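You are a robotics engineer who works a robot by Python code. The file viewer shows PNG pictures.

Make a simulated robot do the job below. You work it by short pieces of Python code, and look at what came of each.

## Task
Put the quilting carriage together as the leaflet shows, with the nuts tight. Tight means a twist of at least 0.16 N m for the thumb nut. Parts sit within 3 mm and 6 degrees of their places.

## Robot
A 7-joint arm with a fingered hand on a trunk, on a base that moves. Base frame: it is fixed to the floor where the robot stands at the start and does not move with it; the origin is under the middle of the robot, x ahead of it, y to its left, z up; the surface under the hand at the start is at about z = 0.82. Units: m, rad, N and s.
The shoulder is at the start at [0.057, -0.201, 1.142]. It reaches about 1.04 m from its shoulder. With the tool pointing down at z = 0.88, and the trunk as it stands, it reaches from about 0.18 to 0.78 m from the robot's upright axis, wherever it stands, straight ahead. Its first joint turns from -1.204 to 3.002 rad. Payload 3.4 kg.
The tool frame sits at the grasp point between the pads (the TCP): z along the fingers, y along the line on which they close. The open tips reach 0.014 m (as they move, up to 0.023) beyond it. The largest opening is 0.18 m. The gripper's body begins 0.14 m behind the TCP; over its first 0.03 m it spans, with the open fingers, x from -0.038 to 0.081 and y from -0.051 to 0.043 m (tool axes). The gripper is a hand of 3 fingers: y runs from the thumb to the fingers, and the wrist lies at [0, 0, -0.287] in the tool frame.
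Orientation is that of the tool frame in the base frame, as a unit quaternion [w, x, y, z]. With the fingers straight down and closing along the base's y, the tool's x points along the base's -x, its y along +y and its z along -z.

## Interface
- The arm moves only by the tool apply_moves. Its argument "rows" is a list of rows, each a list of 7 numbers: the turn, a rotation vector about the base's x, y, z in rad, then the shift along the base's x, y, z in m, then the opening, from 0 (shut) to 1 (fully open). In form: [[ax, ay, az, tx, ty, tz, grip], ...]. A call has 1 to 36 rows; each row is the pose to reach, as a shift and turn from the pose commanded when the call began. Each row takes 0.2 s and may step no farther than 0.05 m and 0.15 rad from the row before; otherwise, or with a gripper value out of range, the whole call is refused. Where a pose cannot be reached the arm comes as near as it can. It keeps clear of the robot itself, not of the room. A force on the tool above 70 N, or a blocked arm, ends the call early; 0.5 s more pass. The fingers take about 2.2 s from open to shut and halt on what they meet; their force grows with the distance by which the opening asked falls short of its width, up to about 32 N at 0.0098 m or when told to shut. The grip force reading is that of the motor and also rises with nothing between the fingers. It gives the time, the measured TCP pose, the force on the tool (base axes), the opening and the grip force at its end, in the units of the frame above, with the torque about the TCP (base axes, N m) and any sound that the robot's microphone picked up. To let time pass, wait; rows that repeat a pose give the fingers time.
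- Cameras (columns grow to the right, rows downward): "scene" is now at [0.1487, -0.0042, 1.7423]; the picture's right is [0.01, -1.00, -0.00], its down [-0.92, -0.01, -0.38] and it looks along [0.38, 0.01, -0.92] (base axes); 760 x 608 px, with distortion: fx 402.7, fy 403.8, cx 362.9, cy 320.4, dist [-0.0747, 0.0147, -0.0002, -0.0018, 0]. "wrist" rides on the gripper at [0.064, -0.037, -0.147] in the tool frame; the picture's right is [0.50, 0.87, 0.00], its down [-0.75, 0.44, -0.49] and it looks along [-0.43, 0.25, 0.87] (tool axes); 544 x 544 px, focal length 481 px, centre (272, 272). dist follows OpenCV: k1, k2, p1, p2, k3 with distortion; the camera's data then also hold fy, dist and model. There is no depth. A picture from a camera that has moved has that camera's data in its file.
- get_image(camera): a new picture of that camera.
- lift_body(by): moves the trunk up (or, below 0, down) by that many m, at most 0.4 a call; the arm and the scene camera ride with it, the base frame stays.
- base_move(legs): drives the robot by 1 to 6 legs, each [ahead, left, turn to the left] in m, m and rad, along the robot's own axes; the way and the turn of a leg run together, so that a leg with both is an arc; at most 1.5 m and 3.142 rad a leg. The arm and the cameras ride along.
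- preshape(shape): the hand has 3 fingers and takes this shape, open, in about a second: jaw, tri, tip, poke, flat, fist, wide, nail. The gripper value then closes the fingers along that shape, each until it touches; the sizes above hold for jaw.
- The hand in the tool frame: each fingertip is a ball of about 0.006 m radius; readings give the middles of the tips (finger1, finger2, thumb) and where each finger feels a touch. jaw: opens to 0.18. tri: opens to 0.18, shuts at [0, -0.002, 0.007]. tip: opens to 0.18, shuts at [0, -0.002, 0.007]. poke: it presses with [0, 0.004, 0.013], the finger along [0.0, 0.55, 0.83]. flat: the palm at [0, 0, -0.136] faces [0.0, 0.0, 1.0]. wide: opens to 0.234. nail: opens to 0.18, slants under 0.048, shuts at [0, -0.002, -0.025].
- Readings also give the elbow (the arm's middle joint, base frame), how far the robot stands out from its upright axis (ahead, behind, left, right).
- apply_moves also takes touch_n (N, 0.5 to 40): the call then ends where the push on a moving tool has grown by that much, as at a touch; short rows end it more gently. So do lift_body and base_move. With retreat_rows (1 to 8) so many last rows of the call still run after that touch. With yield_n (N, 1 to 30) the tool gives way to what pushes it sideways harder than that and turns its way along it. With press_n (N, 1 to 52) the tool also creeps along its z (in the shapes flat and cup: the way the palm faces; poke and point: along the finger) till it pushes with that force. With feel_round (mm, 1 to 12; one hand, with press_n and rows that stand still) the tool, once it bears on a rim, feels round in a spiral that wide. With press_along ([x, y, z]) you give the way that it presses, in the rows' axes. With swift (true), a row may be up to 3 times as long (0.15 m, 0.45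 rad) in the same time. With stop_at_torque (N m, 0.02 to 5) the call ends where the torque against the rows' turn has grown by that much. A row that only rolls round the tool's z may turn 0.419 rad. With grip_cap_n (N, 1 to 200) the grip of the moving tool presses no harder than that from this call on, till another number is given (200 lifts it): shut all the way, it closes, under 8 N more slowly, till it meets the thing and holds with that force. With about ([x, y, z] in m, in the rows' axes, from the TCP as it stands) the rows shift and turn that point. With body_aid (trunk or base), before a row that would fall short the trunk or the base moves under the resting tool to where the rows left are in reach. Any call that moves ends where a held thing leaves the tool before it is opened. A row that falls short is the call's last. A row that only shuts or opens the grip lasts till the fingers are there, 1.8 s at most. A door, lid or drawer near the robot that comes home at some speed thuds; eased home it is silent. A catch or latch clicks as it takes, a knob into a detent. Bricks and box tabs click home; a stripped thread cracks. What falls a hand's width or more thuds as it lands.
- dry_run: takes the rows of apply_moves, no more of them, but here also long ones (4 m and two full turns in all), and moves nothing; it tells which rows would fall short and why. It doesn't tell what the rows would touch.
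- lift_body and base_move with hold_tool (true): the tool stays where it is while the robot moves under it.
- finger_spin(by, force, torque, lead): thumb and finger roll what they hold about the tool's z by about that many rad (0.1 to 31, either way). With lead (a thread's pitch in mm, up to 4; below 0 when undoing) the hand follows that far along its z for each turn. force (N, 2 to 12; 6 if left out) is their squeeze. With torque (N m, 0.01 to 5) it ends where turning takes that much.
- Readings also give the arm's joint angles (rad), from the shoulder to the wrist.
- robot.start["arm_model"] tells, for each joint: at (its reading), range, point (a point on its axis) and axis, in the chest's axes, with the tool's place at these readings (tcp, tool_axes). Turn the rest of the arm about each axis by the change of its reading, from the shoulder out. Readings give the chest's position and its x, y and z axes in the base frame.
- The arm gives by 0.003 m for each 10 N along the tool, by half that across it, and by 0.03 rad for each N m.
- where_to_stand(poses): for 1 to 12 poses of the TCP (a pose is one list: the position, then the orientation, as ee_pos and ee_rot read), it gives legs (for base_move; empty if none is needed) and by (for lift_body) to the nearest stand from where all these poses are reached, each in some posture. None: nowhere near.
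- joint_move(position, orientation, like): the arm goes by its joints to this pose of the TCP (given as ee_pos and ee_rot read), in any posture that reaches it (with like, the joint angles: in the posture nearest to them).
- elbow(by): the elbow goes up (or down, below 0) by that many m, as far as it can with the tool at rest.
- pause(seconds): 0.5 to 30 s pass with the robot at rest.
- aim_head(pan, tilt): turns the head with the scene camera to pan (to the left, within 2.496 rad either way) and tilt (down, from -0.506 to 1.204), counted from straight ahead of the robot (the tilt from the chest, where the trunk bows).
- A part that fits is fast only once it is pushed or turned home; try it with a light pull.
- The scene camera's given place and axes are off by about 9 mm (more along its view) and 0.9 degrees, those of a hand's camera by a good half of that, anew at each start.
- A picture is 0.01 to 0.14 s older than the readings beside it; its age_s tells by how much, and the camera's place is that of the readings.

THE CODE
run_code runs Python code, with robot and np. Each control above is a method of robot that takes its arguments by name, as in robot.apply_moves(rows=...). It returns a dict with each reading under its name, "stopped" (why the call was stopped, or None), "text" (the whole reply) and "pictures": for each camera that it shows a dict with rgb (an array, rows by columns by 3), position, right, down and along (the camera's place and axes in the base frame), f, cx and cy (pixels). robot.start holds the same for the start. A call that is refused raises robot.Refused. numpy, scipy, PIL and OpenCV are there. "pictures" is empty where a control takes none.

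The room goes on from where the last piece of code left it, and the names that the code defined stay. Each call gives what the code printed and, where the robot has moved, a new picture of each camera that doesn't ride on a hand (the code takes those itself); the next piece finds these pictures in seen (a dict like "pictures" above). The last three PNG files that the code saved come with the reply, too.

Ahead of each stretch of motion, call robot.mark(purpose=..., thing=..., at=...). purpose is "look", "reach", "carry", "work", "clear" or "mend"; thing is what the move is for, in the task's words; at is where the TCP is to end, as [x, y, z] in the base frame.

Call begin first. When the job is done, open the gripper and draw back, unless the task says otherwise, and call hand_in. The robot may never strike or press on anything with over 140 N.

Request:
begin()

```text
The code runs in /workdir/runs/start0.
t: 0.0
ee_pos: [0.4434, -0.0153, 1.1168]
ee_rot: [0.0, 0.0, 1.0, 0.002]
force: [-0.1, -0.3, -0.2]
wrist_torque: [-0.02, 0.03, -0.01]
opening: 0.18
grip_force: 0.0
shape: jaw
fingertips: [[0.0828, 0.0476, 0.0073], [-0.0829, 0.0485, 0.0066], [0.0002, -0.097, 0.007]]
joint angles: [1.934, 0.436, -1.049, 2.018, 2.075, -2.009, 0.183]
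elbow: [0.4039, -0.3393, 1.2435]
trunk travel left (down, up): [-0.25, 0.292]
robot x, y, heading: [-0.0027, 0.0002, 0.004]
stands out: [0.536, 0.255, 0.238, 0.42]
chest position: [0.0405, -0.0029, 1.1433]
chest axes: [[0.9919, 0.0004, -0.1272], [0.0, 1.0, 0.0029], [0.1272, -0.0029, 0.9919]]
head pan, tilt: [0.014, 1.175]
at 0 s; pictures: scene
```

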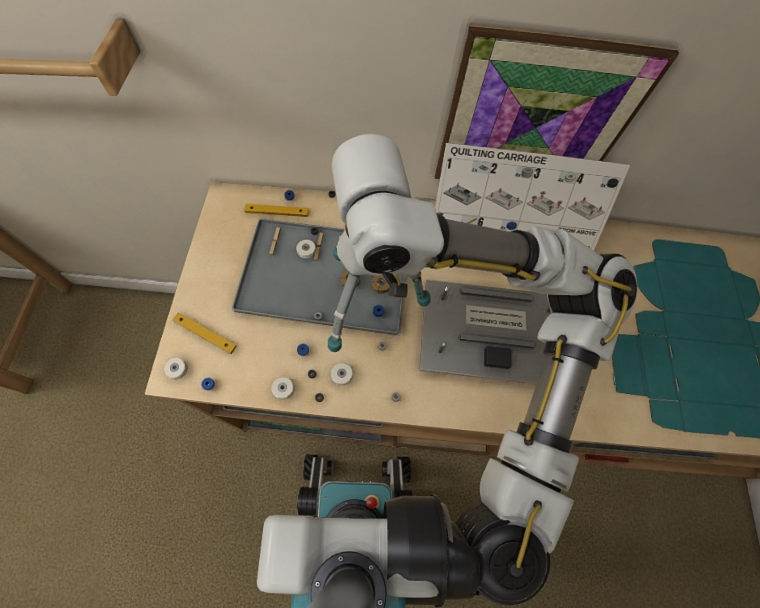

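```python
from PIL import Image
import cv2, json
print(robot.start.keys())
for k,v in robot.start.items():
    if k not in('pictures',): print(k, v if k!='text' else '')
p=robot.start['pictures']['scene']
print({k:v for k,v in p.items() if k!='rgb'})
def save(img,name,scale=1,box=None):
    if box is not None: img=img[box[1]:box[3],box[0]:box[2]]
    if scale!=1: img=cv2.resize(img,None,fx=scale,fy=scale,interpolation=cv2.INTER_CUBIC)
    Image.fromarray(img).save(name)
s0=p
save(p['rgb'],'a.png',5,(420,130,650,260))
save(p['rgb'],'b.png',4,(140,170,440,420))
w=robot.get_image(camera='wrist')
print(w.keys()); 
w0=w['pictures']['wrist']
print({k:v for k,v in w0.items() if k!='rgb'})
save(w0['rgb'],'c.png',2)
```

```text
dict_keys(['stopped', 'text', 't', 'ee_pos', 'ee_rot', 'force', 'wrist_torque', 'opening', 'grip_force', 'shape', 'fingertips', 'joint angles', 'elbow', 'trunk travel left (down, up)', 'robot x, y, heading', 'stands out', 'chest position', 'chest axes', 'head pan, tilt', 'pictures', 'arm_model'])
stopped None
text 
t 0.0
ee_pos [0.4434, -0.0153, 1.1168]
ee_rot [0.0, 0.0, 1.0, 0.002]
force [-0.1, -0.3, -0.2]
wrist_torque [-0.02, 0.03, -0.01]
opening 0.18
grip_force 0.0
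shape jaw
fingertips [[0.0828, 0.0476, 0.0073], [-0.0829, 0.0485, 0.0066], [0.0002, -0.097, 0.007]]
joint angles [1.934, 0.436, -1.049, 2.018, 2.075, -2.009, 0.183]
elbow [0.4039, -0.3393, 1.2435]
trunk travel left (down, up) [-0.25, 0.292]
robot x, y, heading [-0.0027, 0.0002, 0.004]
stands out [0.536, 0.255, 0.238, 0.42]
chest position [0.0405, -0.0029, 1.1433]
chest axes [[0.9919, 0.0004, -0.1272], [0.0, 1.0, 0.0029], [0.1272, -0.0029, 0.9919]]
head pan, tilt [0.014, 1.175]
arm_model {'at': [1.93295, 0.43668, -1.04947, 2.01812, 2.07432, -2.00887, 0.18239], 'range': [[-1.15192, 2.96706], [-0.40143, 2.56563], [-2.56563, 2.56563], [0.03491, 2.51327], [-2.86234, 2.86234], [-2.00713, 2.00713], [-3.00197, 3.00197]], 'point': [[0.0157, -0.1227, 0.0006], [0.0157, -0.1976, 0.0008], [0.1134, -0.2464, 0.0384], [0.3466, -0.3348, 0.1451], [0.3486, -0.2346, 0.2076], [0.3608, -0.007, 0.3114], [0.3679, -0.0073, 0.2569]], 'axis': [[-0.0004, -1.0, 0.0029], [0.3577, -0.0029, -0.9338], [0.8461, -0.4222, 0.3254], [-0.507, -0.449, 0.7357], [-0.2175, 0.8926, 0.3948], [0.9752, 0.1815, 0.1269], [0.13, -0.005, -0.9915]], 'slides': [False, False, False, False, False, False, False], 'tcp': [0.3981, -0.0084, 0.0266], 'tool_axes': [[-0.9915, -0.0001, -0.13], [0.0005, 1.0, -0.005], [0.13, -0.005, -0.9915]]}
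{'position': array([ 0.1487, -0.0042,  1.7423]), 'right': array([ 0.0147, -0.9999, -0.003 ]), 'down': array([-0.9238, -0.0124, -0.3827]), 'along': array([ 0.3826,  0.0084, -0.9239]), 'f': 402.7, 'cx': 362.9, 'cy': 320.4, 'fy': 403.8, 'dist': array([-0.0747,  0.0147, -0.0002, -0.0018,  0.    ]), 'model': 'radial', 'age_s': 0.073}
dict_keys(['stopped', 'text', 'taken', 'pictures'])
{'position': array([ 0.3789, -0.0514,  1.2647]), 'right': array([-0.4994,  0.8664,  0.002 ]), 'down': array([0.7546, 0.4338, 0.4924]), 'along': array([ 0.4258,  0.2475, -0.8704]), 'f': 481.3, 'cx': 272.0, 'cy': 272.0, 'age_s': 0.075}
at 0 s; pictures: a.png, b.png, c.png
```

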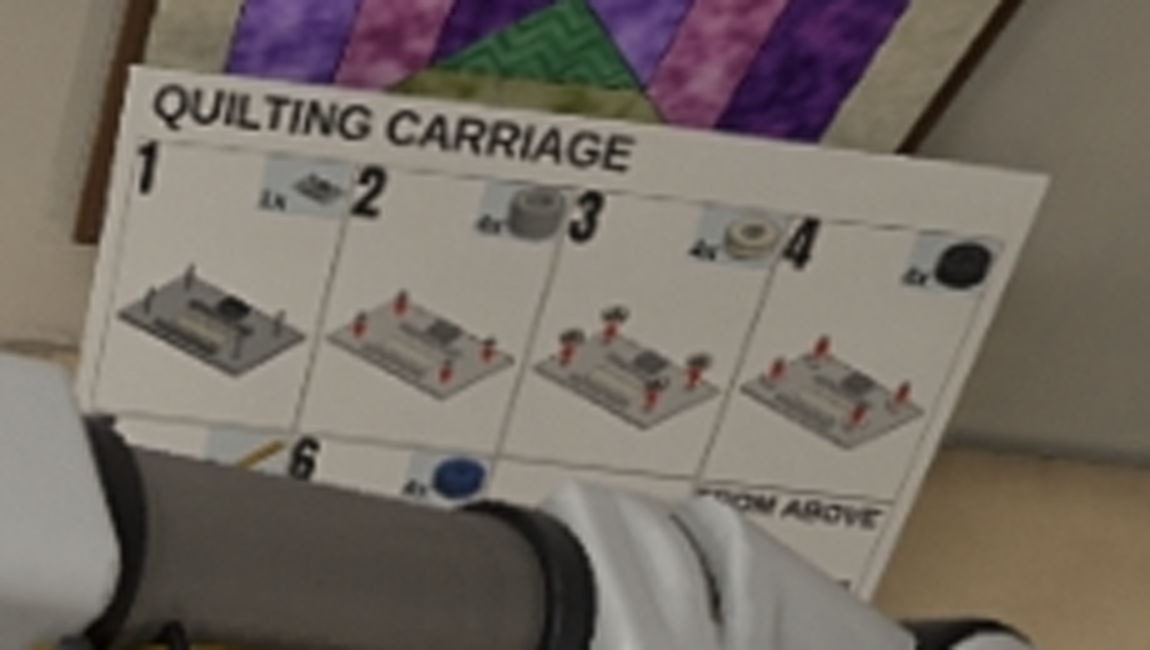

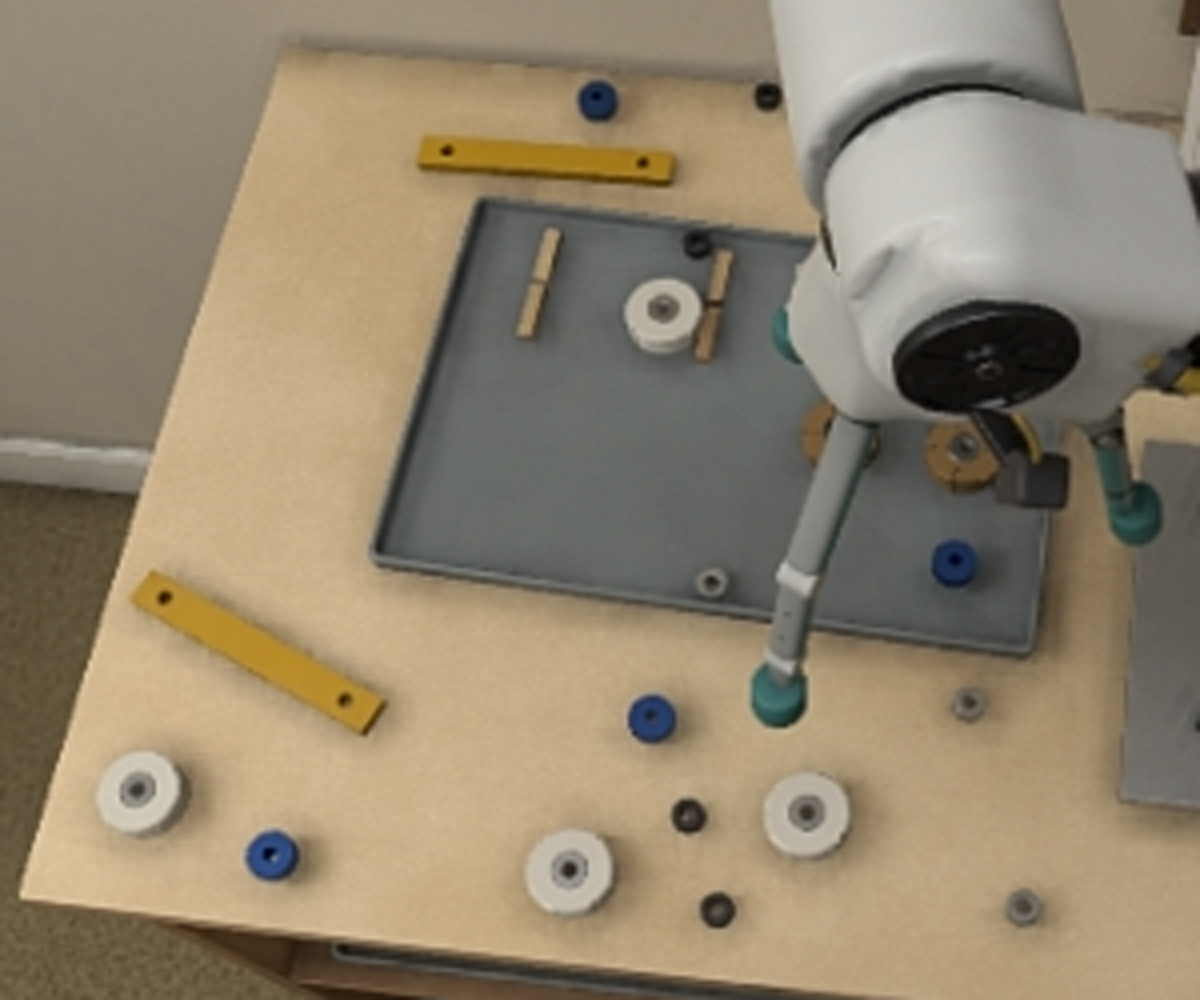

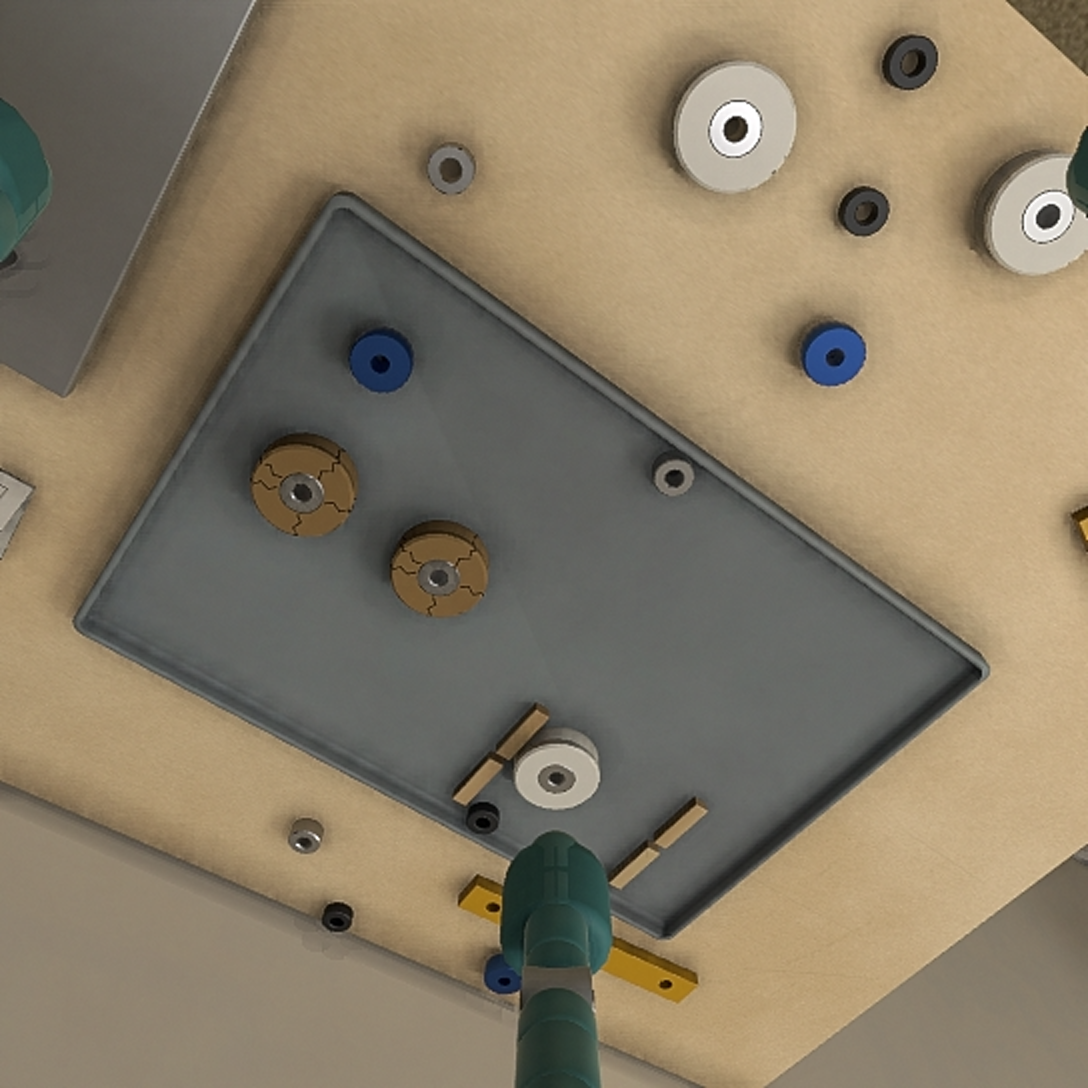

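```python
from scipy.spatial.transform import Rotation as Rot
np.set_printoptions(precision=4,suppress=True,linewidth=160)
def camR(p): 
    R=np.array([p['right'],p['down'],p['along']]).T
    u,s,vt=np.linalg.svd(R); return u@vt
def Kof(p): return np.array([[p['f'],0,p['cx']],[0,p.get('fy',p['f']),p['cy']],[0,0,1.]])
def ray(p,uv):
    d=np.array(p.get('dist',np.zeros(5)),float)
    n=cv2.undistortPoints(np.array(uv,float).reshape(-1,1,2),Kof(p),d).reshape(-1,2)
    v=np.c_[n,np.ones(len(n))]@camR(p).T
    return v
def onz(p,uv,z):
    v=ray(p,uv); o=np.array(p['position'])
    return (o+v*((z-o[2])/v[:,2])[:,None]).squeeze()
def proj(p,X):
    X=np.array(X,float).reshape(-1,3); R=camR(p)
    Xc=(X-np.array(p['position']))@R
    uv,_=cv2.projectPoints(Xc,np.zeros(3),np.zeros(3),Kof(p),np.array(p.get('dist',np.zeros(5)),float))
    return uv.squeeze()
def tri(obs):
    A=np.zeros((3,3));b=np.zeros(3)
    for p,uv in obs:
        v=ray(p,uv)[0]; v/=np.linalg.norm(v); M=np.eye(3)-np.outer(v,v)
        A+=M;b+=M@np.array(p['position'])
    return np.linalg.solve(A,b)
S={'sp1':(1023,906),'sp2':(968,703),'sp3':(711,581),'wh1':(807,812),'wh2':(570,869),'wh3':(139,790),'wh4':(663,308),
'bk1':(689,815),'bk2':(717,909),'bk3':(697,241),'bk4':(767,94),'nu1':(652,716),'nu2':(955,560),'nu3':(272,854),'nu4':(597,96),
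'b1a':(164,597),'b1b':(345,700),'b2a':(446,151),'b2b':(643,162)}
W={'sp2':(451,169),'sp3':(674,478),'sp4':(305,840),'wh1':(736,128),'wh2':(1048,216),'wh4':(556,778),'bk1':(865,212),'bk2':(912,62),'bk3':(483,821),'bk4':(337,920),'nu1':(835,357),'nu2':(380,363),'nu4':(504,980),'b2a':(666,984),'b2b':(493,907)}
S={k:(140+(v[0]+.5)/4-.5,170+(v[1]+.5)/4-.5) for k,v in S.items()}
W={k:((v[0]+.5)/2-.5,(v[1]+.5)/2-.5) for k,v in W.items()}
for k in sorted(set(S)|set(W)):
    print(k, onz(s0,S[k],0.83) if k in S else None, onz(w0,W[k],0.83) if k in W else None, tri([(s0,S[k]),(w0,W[k])]) if k in S and k in W else '')
save(s0['rgb'],'a.png',6,(400,260,600,400))
for uv in [(423,281),(420,371),(444,298),(441,352),(446,143),(629,165)]:
    print(uv,onz(s0,uv,0.825))
```

```text
b1a [0.5245 0.4582 0.83  ] None 
b1b [0.4589 0.3336 0.83  ] None 
b2a [0.865  0.3228 0.83  ] [0.8553 0.3224 0.83  ] [0.864  0.3253 0.8261]
b2b [0.8559 0.183  0.83  ] [0.8463 0.1799 0.83  ] [0.8663 0.1876 0.8138]
bk1 [0.3916 0.121  0.83  ] [0.3784 0.11   0.83  ] [0.3836 0.1136 0.8384]
bk2 [0.3368 0.1017 0.83  ] [0.3232 0.0891 0.83  ] [0.3292 0.0926 0.8434]
bk3 [0.7902 0.1411 0.83  ] [0.781  0.1374 0.83  ] [0.8024 0.1455 0.8095]
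bk4 [0.9162 0.0993 0.83  ] [0.9091 0.0958 0.83  ] [0.9306 0.1015 0.8126]
nu1 [0.4518 0.1469 0.83  ] [0.4365 0.1397 0.83  ] [0.4414 0.1403 0.841 ]
nu2 [ 0.5559 -0.0339  0.83  ] [ 0.5453 -0.0435  0.83  ] [ 0.5446 -0.0385  0.8444]
nu3 [0.3638 0.3635 0.83  ] None 
nu4 [0.9136 0.2205 0.83  ] [0.9079 0.2219 0.83  ] [0.9131 0.2223 0.8279]
sp1 [ 0.341  -0.0728  0.83  ] None 
sp2 [ 0.4626 -0.0417  0.83  ] [ 0.4525 -0.0538  0.83  ] [ 0.4469 -0.0468  0.8715]
sp3 [0.5397 0.1167 0.83  ] [0.5262 0.1092 0.83  ] [0.5353 0.1149 0.8236]
sp4 None [0.851  0.0483 0.83  ] 
wh1 [0.3945 0.0523 0.83  ] [0.3789 0.0418 0.83  ] [0.3829 0.0435 0.8566]
wh2 [0.3585 0.1878 0.83  ] [0.3399 0.1802 0.83  ] [0.3475 0.1772 0.8493]
wh3 [0.4005 0.4502 0.83  ] None 
wh4 [0.7366 0.1603 0.83  ] [0.7279 0.1588 0.83  ] [0.7402 0.1633 0.8192]
(423, 281) [ 0.6402 -0.1491  0.825 ]
(420, 371) [ 0.402 -0.132  0.825]
(444, 298) [ 0.5926 -0.2004  0.825 ]
(441, 352) [ 0.4494 -0.1842  0.825 ]
(446, 143) [ 1.1215 -0.2436  0.825 ]
(629, 165) [ 1.0573 -0.8112  0.825 ]
at 0 s; pictures: a.png
```

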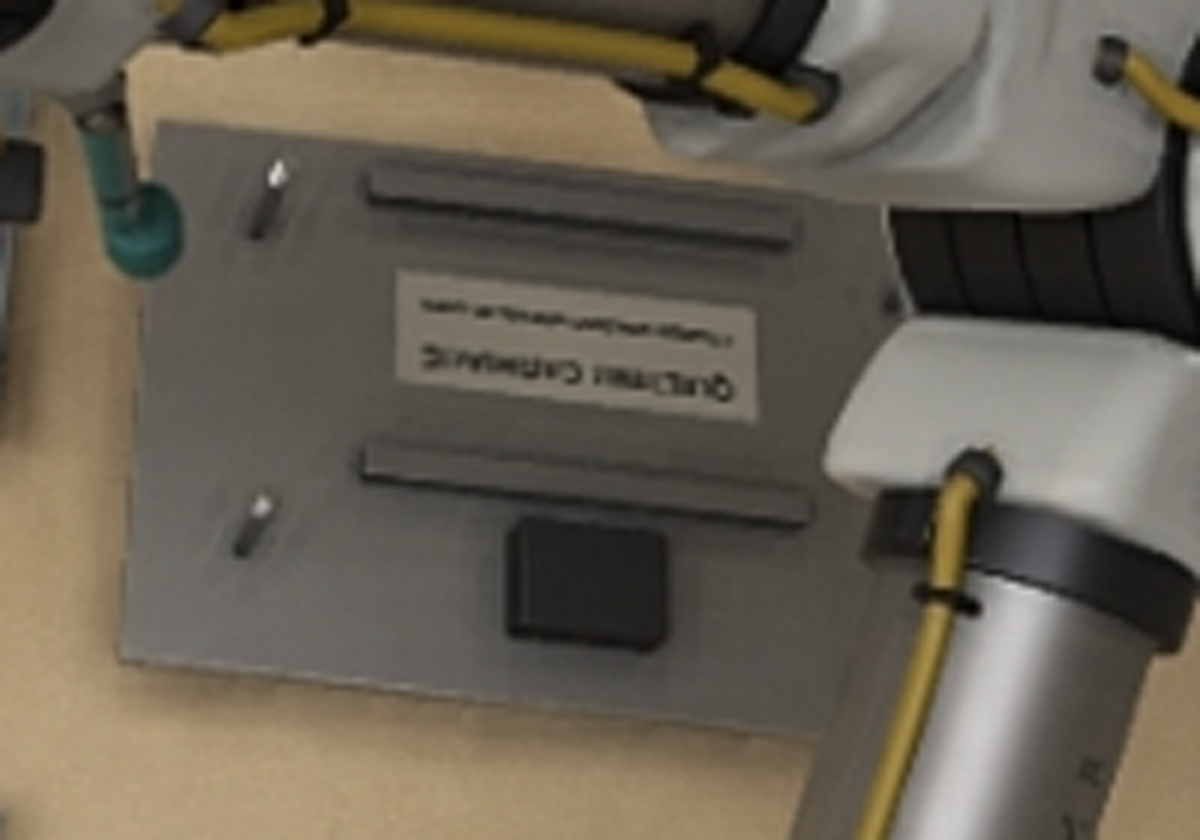

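```python
for nm,uv,z in [('tbl backleft',(210,181),.82),('tbl frontleft',(145,394),.82),('tbl front right',(755,457),.82),('tbl back',(330,191),.82),('tbl back r',(700,231),.82),('baseboard bottom',(20,280),0),('baseboard bottom',(170,294),0),('wheel front',(316,455),0.08),('wheel front',(397,457),0.08),('body front',(350,482),0.25)]:
    print(nm,onz(s0,uv,z))
print(onz(w0,[(0,391),(165,465),(350,542)],.82))
def Q(yaw,tilt=None):
    R=Rot.from_rotvec([0,0,yaw])*Rot.from_quat([0,1,0,0])
    if tilt is not None: R=Rot.from_rotvec(tilt)*R
    return R
def wq(R): q=R.as_quat(); return [float(q[3]),float(q[0]),float(q[1]),float(q[2])]
def pose(p,yaw=0,tilt=None): return [float(x) for x in p]+wq(Q(yaw,tilt))
for nm,ps in [('studs',[pose((.59,-.2,.85)),pose((.45,-.18,.85)),pose((.56,-.46,.85)),pose((.42,-.45,.85))]),
  ('far',[pose((.91,.22,.83))]),('far2',[pose((.915,.1,.83))]),('far3',[pose((.85,.05,.83))]),('left',[pose((.39,.45,.83))]),('near',[pose((.335,-.08,.83))]),
  ('all',[pose((.59,-.2,.85)),pose((.45,-.18,.85)),pose((.56,-.46,.85)),pose((.42,-.45,.85)),pose((.91,.22,.83)),pose((.915,.1,.83)),pose((.39,.45,.83)),pose((.335,-.08,.83)),pose((.33,.09,.83))])]:
    try:
        r=robot.where_to_stand(poses=ps); print(nm,r['text'])
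    except Exception as e: print(nm,e)
save(s0['rgb'],'a.png',4,(230,400,480,608))
```

```text
tbl backleft [0.9696 0.4624 0.82  ]
tbl frontleft [0.3365 0.5143 0.82  ]
tbl front right [ 0.2008 -0.9119  0.82  ]
tbl back [0.9323 0.1048 0.82  ]
tbl back r [ 0.8232 -0.9703  0.82  ]
baseboard bottom [1.071  1.7795 0.    ]
baseboard bottom [0.997  0.9577 0.    ]
wheel front [0.2595 0.1877 0.08  ]
wheel front [ 0.2564 -0.1327  0.08  ]
body front [0.1597 0.0449 0.25  ]
[[ 0.9095 -0.1314  0.82  ]
 [ 0.9332  0.0997  0.82  ]
 [ 0.9542  0.4213  0.82  ]]
studs legs: []
by: 0.0
far legs: [[0.375, 0.75, 0.0]]
by: 0.0
far2 legs: [[0.45, 0.75, 0.0]]
by: 0.0
far3 legs: [[0.0, 0.15, 0.0], [0.0, 0.0, 1.047]]
by: -0.1
left legs: [[0.0, 0.15, 0.0]]
by: 0.0
near legs: []
by: -0.1
all legs: None
by: None
at 0 s; pictures: scene, a.png
```

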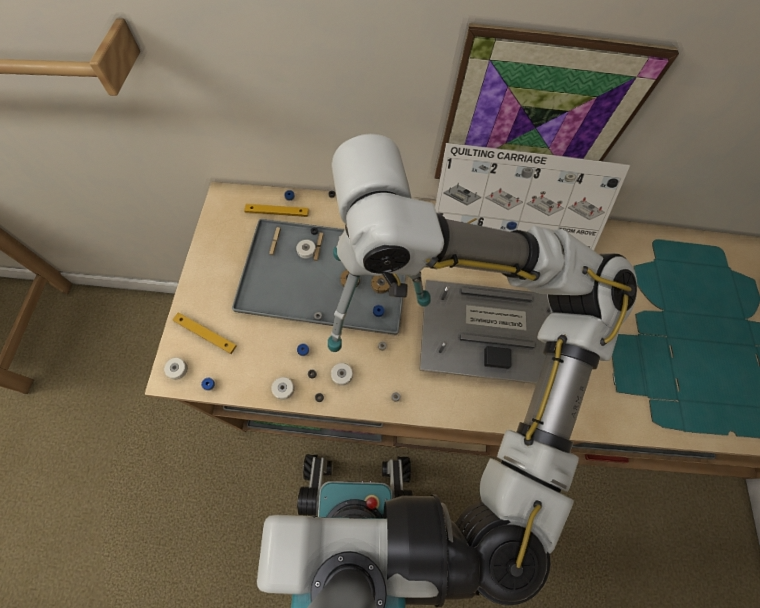

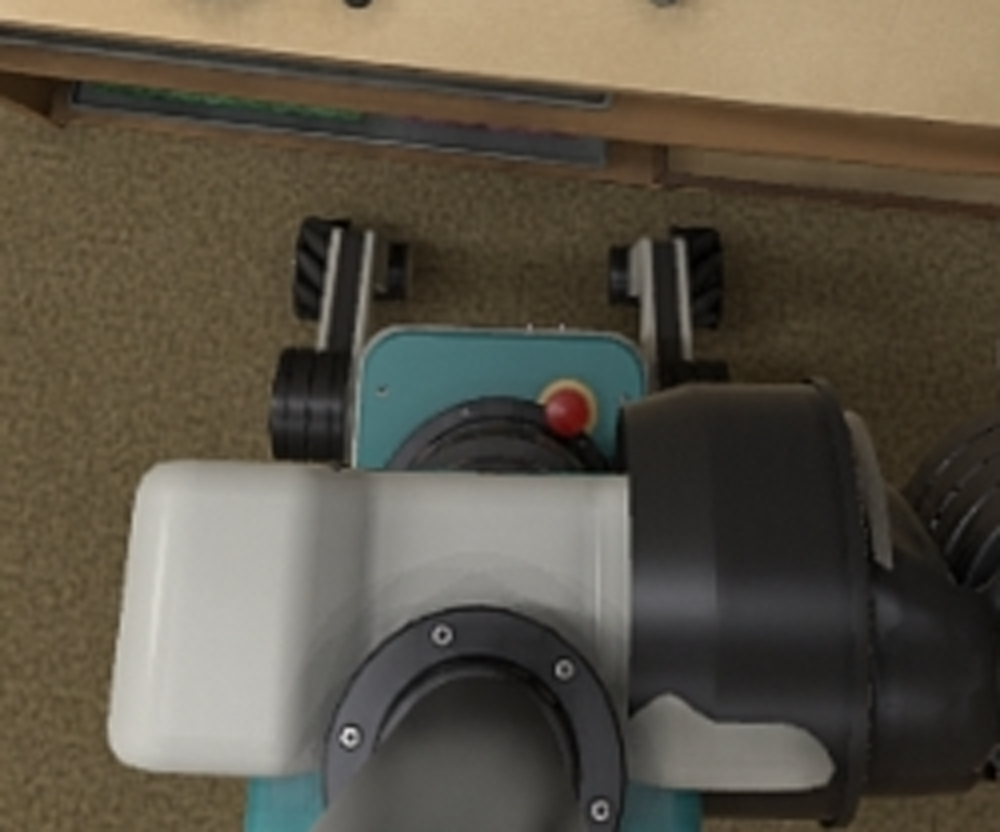

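```python
print(onz(s0,[(395,446),(480,454.5),(245,431)],0.0))
cur=robot.start
def Rq(q): return Rot.from_quat([q[1],q[2],q[3],q[0]])
def dry(p,R,grip=0.3,frm=None):
    frm=frm or cur
    rv=(R*Rq(frm['ee_rot']).inv()).as_rotvec()
    row=list(map(float,rv))+list(map(float,np.array(p)-np.array(frm['ee_pos'])))+[grip]
    return robot.dry_run(rows=[row])
for p in [(.335,-.08,.83),(.33,.09,.83),(.45,-.05,.83),(.53,.11,.83),(.75,-.2,.83),(.8,-.2,.83),(.85,-.2,.83),(.9,-.2,.83),(.85,.05,.83),(.73,.16,.83),(.39,.45,.83),(.49,.39,.83)]:
    r=dry(p,Q(0)); print(p,r['text'])
print(r.keys())
```

```text
[[ 0.3057 -0.1311  0.    ]
 [ 0.2731 -0.4862 -0.    ]
 [ 0.356   0.5048  0.    ]]
(0.335, -0.08, 0.83) would fall short: row 1 (row 1: joint 3, 4, 5 at its end (1 is at the shoulder); short by 0.03 m and 0.0 rad; another posture of the arm reaches the last pose; with body_aid the robot looks for a place from which the rows are in reach)
fingertips at the last pose, as now bent (base frame): [[0.251, -0.031, 0.824], [0.417, -0.031, 0.824], [0.334, -0.175, 0.825]]
(0.33, 0.09, 0.83) every row is in reach
fingertips at the last pose, as now bent (base frame): [[0.246, 0.139, 0.824], [0.412, 0.139, 0.824], [0.329, -0.005, 0.825]]
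(0.45, -0.05, 0.83) every row is in reach
fingertips at the last pose, as now bent (base frame): [[0.366, -0.001, 0.824], [0.532, -0.001, 0.824], [0.449, -0.145, 0.825]]
(0.53, 0.11, 0.83) every row is in reach
fingertips at the last pose, as now bent (base frame): [[0.446, 0.159, 0.824], [0.612, 0.159, 0.824], [0.529, 0.015, 0.825]]
(0.75, -0.2, 0.83) every row is in reach
fingertips at the last pose, as now bent (base frame): [[0.666, -0.151, 0.824], [0.832, -0.151, 0.824], [0.749, -0.295, 0.825]]
(0.8, -0.2, 0.83) every row is in reach
fingertips at the last pose, as now bent (base frame): [[0.716, -0.151, 0.824], [0.882, -0.151, 0.824], [0.799, -0.295, 0.825]]
(0.85, -0.2, 0.83) would fall short: row 1 (row 1: the arm is stretched; short by 0.05 m and 0.0 rad; the last pose is in reach with the trunk moved by -0.1 m; with body_aid the robot looks for a place from which the rows are in reach)
fingertips at the last pose, as now bent (base frame): [[0.766, -0.151, 0.824], [0.932, -0.151, 0.824], [0.849, -0.295, 0.825]]
(0.9, -0.2, 0.83) would fall short: row 1 (row 1: the arm is stretched; short by 0.112 m and 0.0 rad; the last pose is in reach with the trunk moved by -0.25 m; with body_aid the robot looks for a place from which the rows are in reach)
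fingertips at the last pose, as now bent (base frame): [[0.816, -0.151, 0.824], [0.982, -0.151, 0.824], [0.899, -0.295, 0.825]]
(0.85, 0.05, 0.83) would fall short: row 1 (row 1: the arm is stretched; short by 0.096 m and 0.0 rad; the last pose is in reach with the trunk moved by -0.25 m; with body_aid the robot looks for a place from which the rows are in reach)
fingertips at the last pose, as now bent (base frame): [[0.766, 0.099, 0.824], [0.932, 0.099, 0.824], [0.849, -0.045, 0.825]]
(0.73, 0.16, 0.83) would fall short: row 1 (row 1: joint 2 at its end (1 is at the shoulder); short by 0.012 m and 0.0 rad; the last pose is in reach with the trunk moved by -0.05 m; with body_aid the robot looks for a place from which the rows are in reach)
fingertips at the last pose, as now bent (base frame): [[0.646, 0.209, 0.824], [0.812, 0.209, 0.824], [0.729, 0.065, 0.825]]
(0.39, 0.45, 0.83) would fall short: row 1 (row 1: joint 2 at its end (1 is at the shoulder); short by 0.122 m and 0.0 rad; no clear posture reaches the last pose from here; it does with the base 0.141 m ahead and 0.141 to the left; it does with the tool turned by [0.524, 0.0, 0.0] rad about the base axes; with body_aid the robot looks for a place from which the rows are in reach)
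fingertips at the last pose, as now bent (base frame): [[0.306, 0.499, 0.824], [0.472, 0.499, 0.824], [0.389, 0.355, 0.825]]
(0.49, 0.39, 0.83) would fall short: row 1 (row 1: joint 2 at its end (1 is at the shoulder); short by 0.066 m and 0.0 rad; no clear posture reaches the last pose from here; it does with the base 0.071 m ahead and 0.071 to the left; it does with the tool turned by [0.262, 0.0, 0.0] rad about the base axes; with body_aid the robot looks for a place from which the rows are in reach)
fingertips at the last pose, as now bent (base frame): [[0.406, 0.439, 0.824], [0.572, 0.439, 0.824], [0.489, 0.295, 0.825]]
dict_keys(['stopped', 'text', 'would fall short', 'fingertips at the last pose, as now bent (base frame)', 'pictures'])
at 0 s; pictures: scene
```

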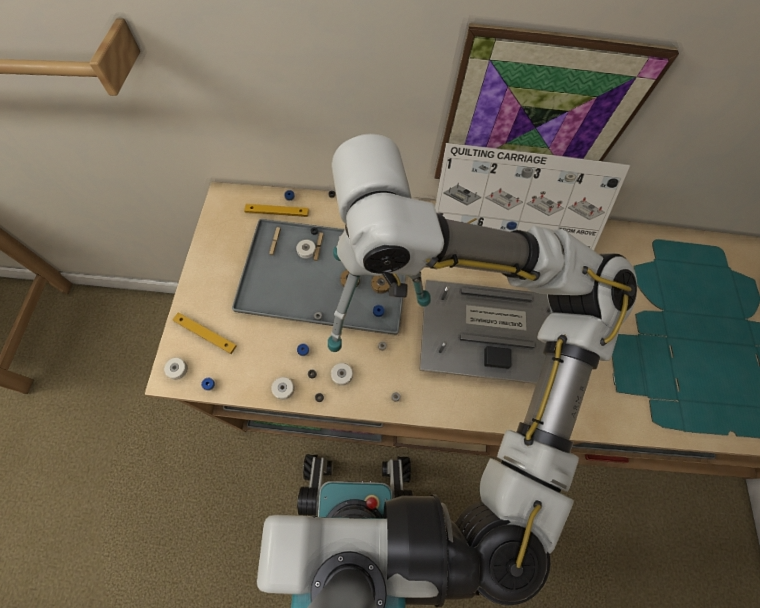

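```python
def short(r): return r['text'].split('\n')[0].replace('; with body_aid the robot looks for a place from which the rows are in reach','').replace(' (1 is at the shoulder)','')
for x in (.83,.86,.88,.92,.95,.98): print(x,short(dry((x,-.2,.83),Q(0))))
T={'sA':(.59,-.2,.86),'sB':(.45,-.18,.86),'sC':(.56,-.47,.86),'sD':(.42,-.45,.86),'sp1':(.335,-.08,.83),'sp2':(.455,-.05,.83),'sp3':(.53,.11,.83),'sp4':(.85,.05,.83),'bk4':(.912,.097,.83),'nu4':(.91,.22,.83),'b2':(.86,.25,.83),'wh3':(.39,.45,.83),'nu3':(.355,.36,.83),'bk2':(.33,.09,.83),'wh1':(.385,.045,.83),'wh2':(.35,.18,.83),'wh4':(.73,.16,.83)}
for dy in (0.2,0.3):
    print('---',dy)
    for k,p in T.items():
        print(k,short(dry((p[0]-0.02,p[1]-dy,p[2]),Q(0))))
```

```text
0.83 would fall short: row 1 (row 1: the arm is stretched; short by 0.024 m and 0.0 rad; the last pose is in reach with the trunk moved by -0.05 m)
0.86 would fall short: row 1 (row 1: the arm is stretched; short by 0.062 m and 0.0 rad; the last pose is in reach with the trunk moved by -0.15 m)
0.88 would fall short: row 1 (row 1: the arm is stretched; short by 0.087 m and 0.0 rad; the last pose is in reach with the trunk moved by -0.2 m)
0.92 would fall short: row 1 (row 1: the arm is stretched; short by 0.136 m and 0.0 rad; no clear posture reaches the last pose from here; it does with the base 0.2 m ahead and 0.0 to the left)
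0.95 would fall short: row 1 (row 1: the arm is stretched; short by 0.171 m and 0.0 rad; no clear posture reaches the last pose from here; it does with the base 0.2 m ahead and 0.0 to the left)
0.98 would fall short: row 1 (row 1: the arm is stretched; short by 0.205 m and 0.0 rad; no clear posture reaches the last pose from here; it does with the base 0.2 m ahead and 0.0 to the left and the trunk moved by -0.15)
--- 0.2
sA every row is in reach
sB every row is in reach
sC every row is in reach
sD every row is in reach
sp1 would fall short: row 1 (row 1: joint 1, 4 at its end; short by 0.196 m and 0.0 rad; another posture of the arm reaches the last pose)
sp2 every row is in reach
sp3 every row is in reach
sp4 would fall short: row 1 (row 1: the arm is stretched; short by 0.026 m and 0.0 rad; the last pose is in reach with the trunk moved by -0.05 m)
bk4 would fall short: row 1 (row 1: the arm is stretched; short by 0.108 m and 0.0 rad; the last pose is in reach with the trunk moved by -0.25 m)
nu4 would fall short: row 1 (row 1: the arm is stretched; short by 0.132 m and 0.0 rad; no clear posture reaches the last pose from here; it does with the base 0.2 m ahead and 0.0 to the left)
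b2 would fall short: row 1 (row 1: the arm is stretched; short by 0.085 m and 0.0 rad; the last pose is in reach with the trunk moved by -0.2 m)
wh3 every row is in reach
nu3 every row is in reach
bk2 would fall short: row 1 (row 1: joint 1, 4 at its end; short by 0.115 m and 0.0 rad; the last pose is in reach with the trunk moved by -0.05 m)
wh1 would fall short: row 1 (row 1: joint 3, 4 at its end; short by 0.09 m and 0.0 rad; another posture of the arm reaches the last pose)
wh2 every row is in reach
wh4 every row is in reach
--- 0.3
sA every row is in reach
sB every row is in reach
sC every row is in reach
sD every row is in reach
sp1 would fall short: row 1 (row 1: joint 1, 4 at its end; short by 0.242 m and 0.0 rad; another posture of the arm reaches the last pose)
sp2 every row is in reach
sp3 every row is in reach
sp4 would fall short: row 1 (row 1: the arm is stretched; short by 0.026 m and 0.0 rad; the last pose is in reach with the trunk moved by -0.05 m)
bk4 would fall short: row 1 (row 1: the arm is stretched; short by 0.102 m and 0.0 rad; the last pose is in reach with the trunk moved by -0.25 m)
nu4 would fall short: row 1 (row 1: the arm is stretched; short by 0.109 m and 0.0 rad; the last pose is in reach with the trunk moved by -0.25 m)
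b2 would fall short: row 1 (row 1: the arm is stretched; short by 0.055 m and 0.0 rad; the last pose is in reach with the trunk moved by -0.15 m)
wh3 every row is in reach
nu3 every row is in reach
bk2 would fall short: row 1 (row 1: joint 1, 4 at its end; short by 0.166 m and 0.0 rad; another posture of the arm reaches the last pose)
wh1 would fall short: row 1 (row 1: joint 4 at its end; short by 0.156 m and 0.0 rad; another posture of the arm reaches the last pose)
wh2 would fall short: row 1 (row 1: joint 1, 3, 4 at its end; short by 0.082 m and 0.0 rad; another posture of the arm reaches the last pose)
wh4 every row is in reach
at 0 s; pictures: scene
```

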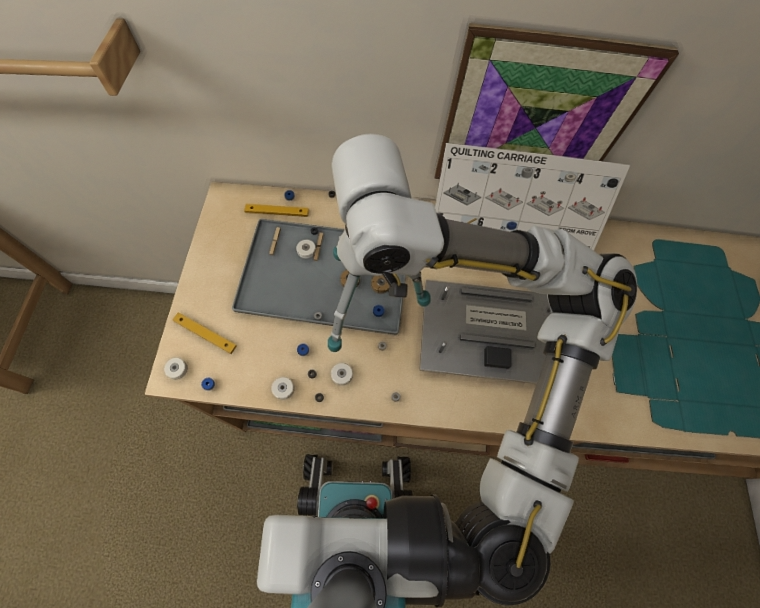

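```python
from scipy.spatial.transform import Slerp
from scipy.interpolate import splprep, splev
import pickle
LOG=[]   # wrist pictures with tool poses
def upd(r,show=True):
    global cur
    cur=r
    if show: print('t',r['t'],'pos',r['ee_pos'],'rot',r['ee_rot'],'F',r['force'],'T',r['wrist_torque'],'open',r['opening'],'gf',r['grip_force'],'stopped:',r['stopped'])
    return r
def P(): return np.array(cur['ee_pos'],float)
def RR(): return Rq(cur['ee_rot'])
G=[1.0]
def mkrows(pts,R=None,grip=None,vmax=0.04,wmax=0.12,round_=0.03,ease=True,nmin=1,gspan=(0,1),rspan=(0,1)):
    p0=P(); R0=RR(); pts=[p0]+[np.array(p,float) for p in pts]
    # polyline with rounded corners
    dense=[pts[0]]
    for i in range(1,len(pts)-1):
        a,b,c=pts[i-1],pts[i],pts[i+1]
        la,lc=np.linalg.norm(b-a),np.linalg.norm(c-b)
        if la<1e-6 or lc<1e-6: continue
        s=b+(a-b)/la*min(round_,la*0.5); e=b+(c-b)/lc*min(round_,lc*0.5)
        for t in np.linspace(0,1,12): dense.append((1-t)**2*s+2*t*(1-t)*b+t*t*e)
    dense.append(pts[-1]); dense=np.array(dense)
    L=np.r_[0,np.cumsum(np.linalg.norm(np.diff(dense,axis=0),axis=1))]
    rv=np.zeros(3) if R is None else (R*R0.inv()).as_rotvec()
    g0=G[0]; g1=g0 if grip is None else grip
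    n=max(nmin,1)
    while True:
        t=np.arange(1,n+1)/n
        if ease and n>=4:
            v=np.minimum(1,np.minimum((np.arange(n)+1)/2.5,(n-np.arange(n))/3.0)); s=np.cumsum(v)/v.sum()
        else: s=t
        sr=np.clip((s-rspan[0])/(rspan[1]-rspan[0]),0,1)
        if np.max(np.diff(np.r_[0,s]))*L[-1]<=vmax and np.max(np.diff(np.r_[0,sr]))*np.linalg.norm(rv)<=wmax: break
        n+=1
    rows=[]
    for si,sri,ti in zip(s,sr,t):
        p=np.array([np.interp(si*L[-1],L,dense[:,k]) for k in range(3)]) if L[-1]>1e-9 else p0
        g=g0+(g1-g0)*np.clip((ti-gspan[0])/(gspan[1]-gspan[0]),0,1)
        rows.append([float(x) for x in np.r_[rv*sri,p-p0,g]])
    return rows
def go(pts,R=None,grip=None,check=True,hold=0,opts={},**kw):
    rows=mkrows(pts,R,grip,**kw)
    rows+= [rows[-1]]*hold
    assert len(rows)<=36,len(rows)
    if check:
        d=robot.dry_run(rows=rows)
        if 'every row is in reach' not in d['text']: raise Exception(d['text'])
    r=robot.apply_moves(rows=rows,**opts); G[0]=rows[-1][6]
    return upd(r)
def wpic(name=None,scale=2):
    p=robot.get_image(camera='wrist')['pictures']['wrist']
    p=dict(p); p['tp']=P(); p['tR']=RR().as_matrix(); p['tips']=np.array(cur['fingertips']); p['t']=cur['t']; p['id']=len(LOG)
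    LOG.append(p)
    if name: save(p['rgb'],name,scale)
    return p
w0=dict(w0); w0.update(tp=P(),tR=RR().as_matrix(),tips=np.array(cur['fingertips']),t=0,id=0); LOG.append(w0)
robot.mark(purpose='reach',thing='grey spacer',at=[0.455,-0.05,0.83])
r=upd(robot.preshape(shape='tip')); print(r['text'])
r=go([(0.455,-0.05,0.93)],Q(np.radians(-30)),grip=0.25,nmin=9); print(r['text'])
w1=wpic('c.png')
```

```text
t 0.9 pos [0.4436, -0.0155, 1.1168] rot [-0.001, 0.0, 1.0, 0.002] F [0.8, -0.4, 0.9] T [-0.05, -0.01, 0.0] open 0.18 gf 0.2 stopped: None
t: 0.9
ee_pos: [0.4436, -0.0155, 1.1168]
ee_rot: [-0.001, 0.0, 1.0, 0.002]
force: [0.8, -0.4, 0.9]
wrist_torque: [-0.05, -0.01, 0.0]
opening: 0.18
grip_force: 0.2
shape: tip
fingertips: [[0.0828, 0.0476, 0.0073], [-0.0829, 0.0485, 0.0066], [0.0002, -0.097, 0.007]]
joint angles: [1.932, 0.438, -1.049, 2.018, 2.075, -2.009, 0.182]
elbow: [0.4038, -0.3398, 1.2431]
trunk travel left (down, up): [-0.25, 0.292]
robot x, y, heading: [-0.0027, 0.0002, 0.004]
stands out: [0.536, 0.255, 0.238, 0.42]
chest position: [0.0406, -0.0029, 1.1433]
chest axes: [[0.9919, 0.0004, -0.1272], [0.0, 1.0, 0.0029], [0.1272, -0.0029, 0.9919]]
head pan, tilt: [0.014, 1.175]
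t 4.1 pos [0.4536, -0.049, 0.9319] rot [-0.001, 0.259, 0.966, -0.002] F [-0.2, -0.1, 0.2] T [0.01, -0.01, -0.01] open 0.044 gf 0.0 stopped: None
t: 4.1
ee_pos: [0.4536, -0.049, 0.9319]
ee_rot: [-0.001, 0.259, 0.966, -0.002]
force: [-0.2, -0.1, 0.2]
wrist_torque: [0.01, -0.01, -0.01]
opening: 0.044
grip_force: 0.0
shape: tip
fingertips: [[0.0251, 0.0143, 0.0069], [-0.0243, 0.014, 0.0077], [0.0002, -0.028, 0.0067]]
joint angles: [1.845, 0.639, -1.482, 2.276, 1.778, -1.634, 0.599]
elbow: [0.3795, -0.4035, 1.1926]
joints allow a turn about the tool's z of: [2.443, -3.491]
trunk travel left (down, up): [-0.25, 0.292]
robot x, y, heading: [-0.0027, 0.0002, 0.004]
stands out: [0.529, 0.255, 0.238, 0.478]
chest position: [0.0414, -0.0038, 1.1453]
chest axes: [[0.992, 0.0004, -0.1262], [0.0, 1.0, 0.0034], [0.1262, -0.0034, 0.992]]
head pan, tilt: [0.014, 1.175]
at 4 s; pictures: scene, c.png
```

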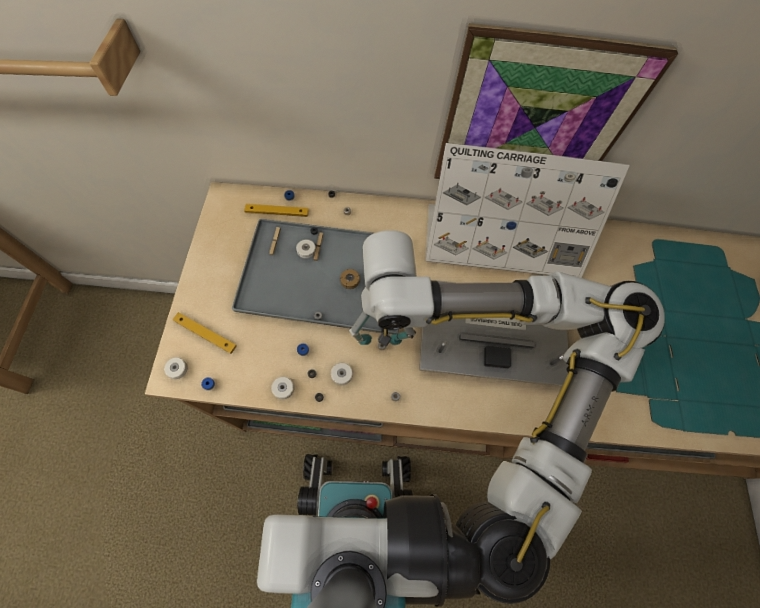

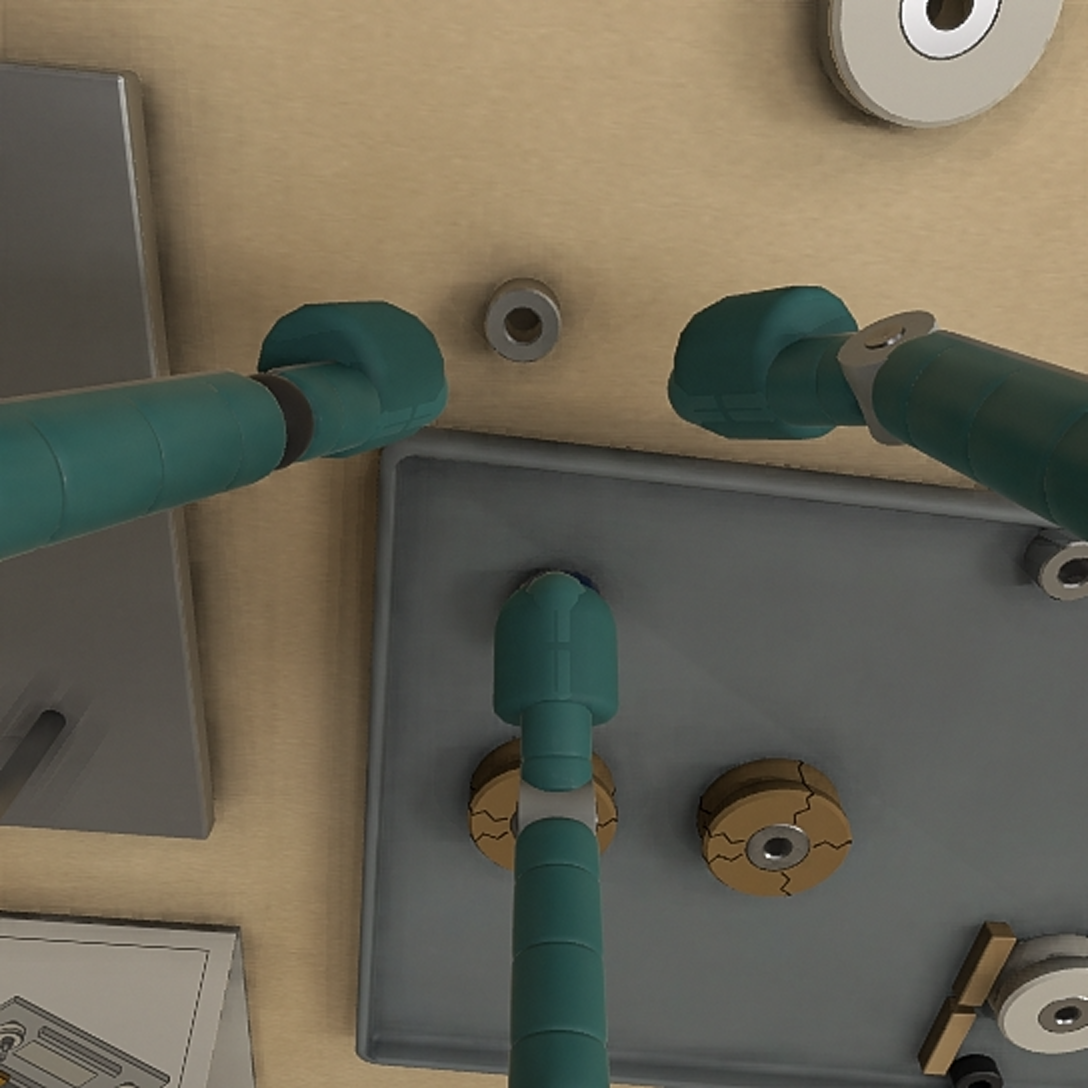

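```python
def spic(n=1):
    ps=[robot.get_image(camera='scene')['pictures']['scene'] for i in range(n)]
    p=dict(ps[-1]); p['rgb']=np.clip(np.mean([q['rgb'].astype(float) for q in ps],0)+.5,0,255).astype(np.uint8); return p
s1=spic(8)
src=np.float32([(446,143),(629,165),(580,276),(427,260)]); dst=np.float32([(20,20),(1420,20),(1420,1020),(20,1020)])
H=cv2.getPerspectiveTransform(src,dst)
im=cv2.warpPerspective(s1['rgb'],H,(1440,1040),flags=cv2.INTER_LANCZOS4)
im=np.clip((im.astype(float)-20)*1.35,0,255).astype(np.uint8)
Image.fromarray(im).save('a.png')
save(s1['rgb'],'b.png',8,(425,205,605,280))
```

```text
at 4 s; pictures: a.png, b.png
```

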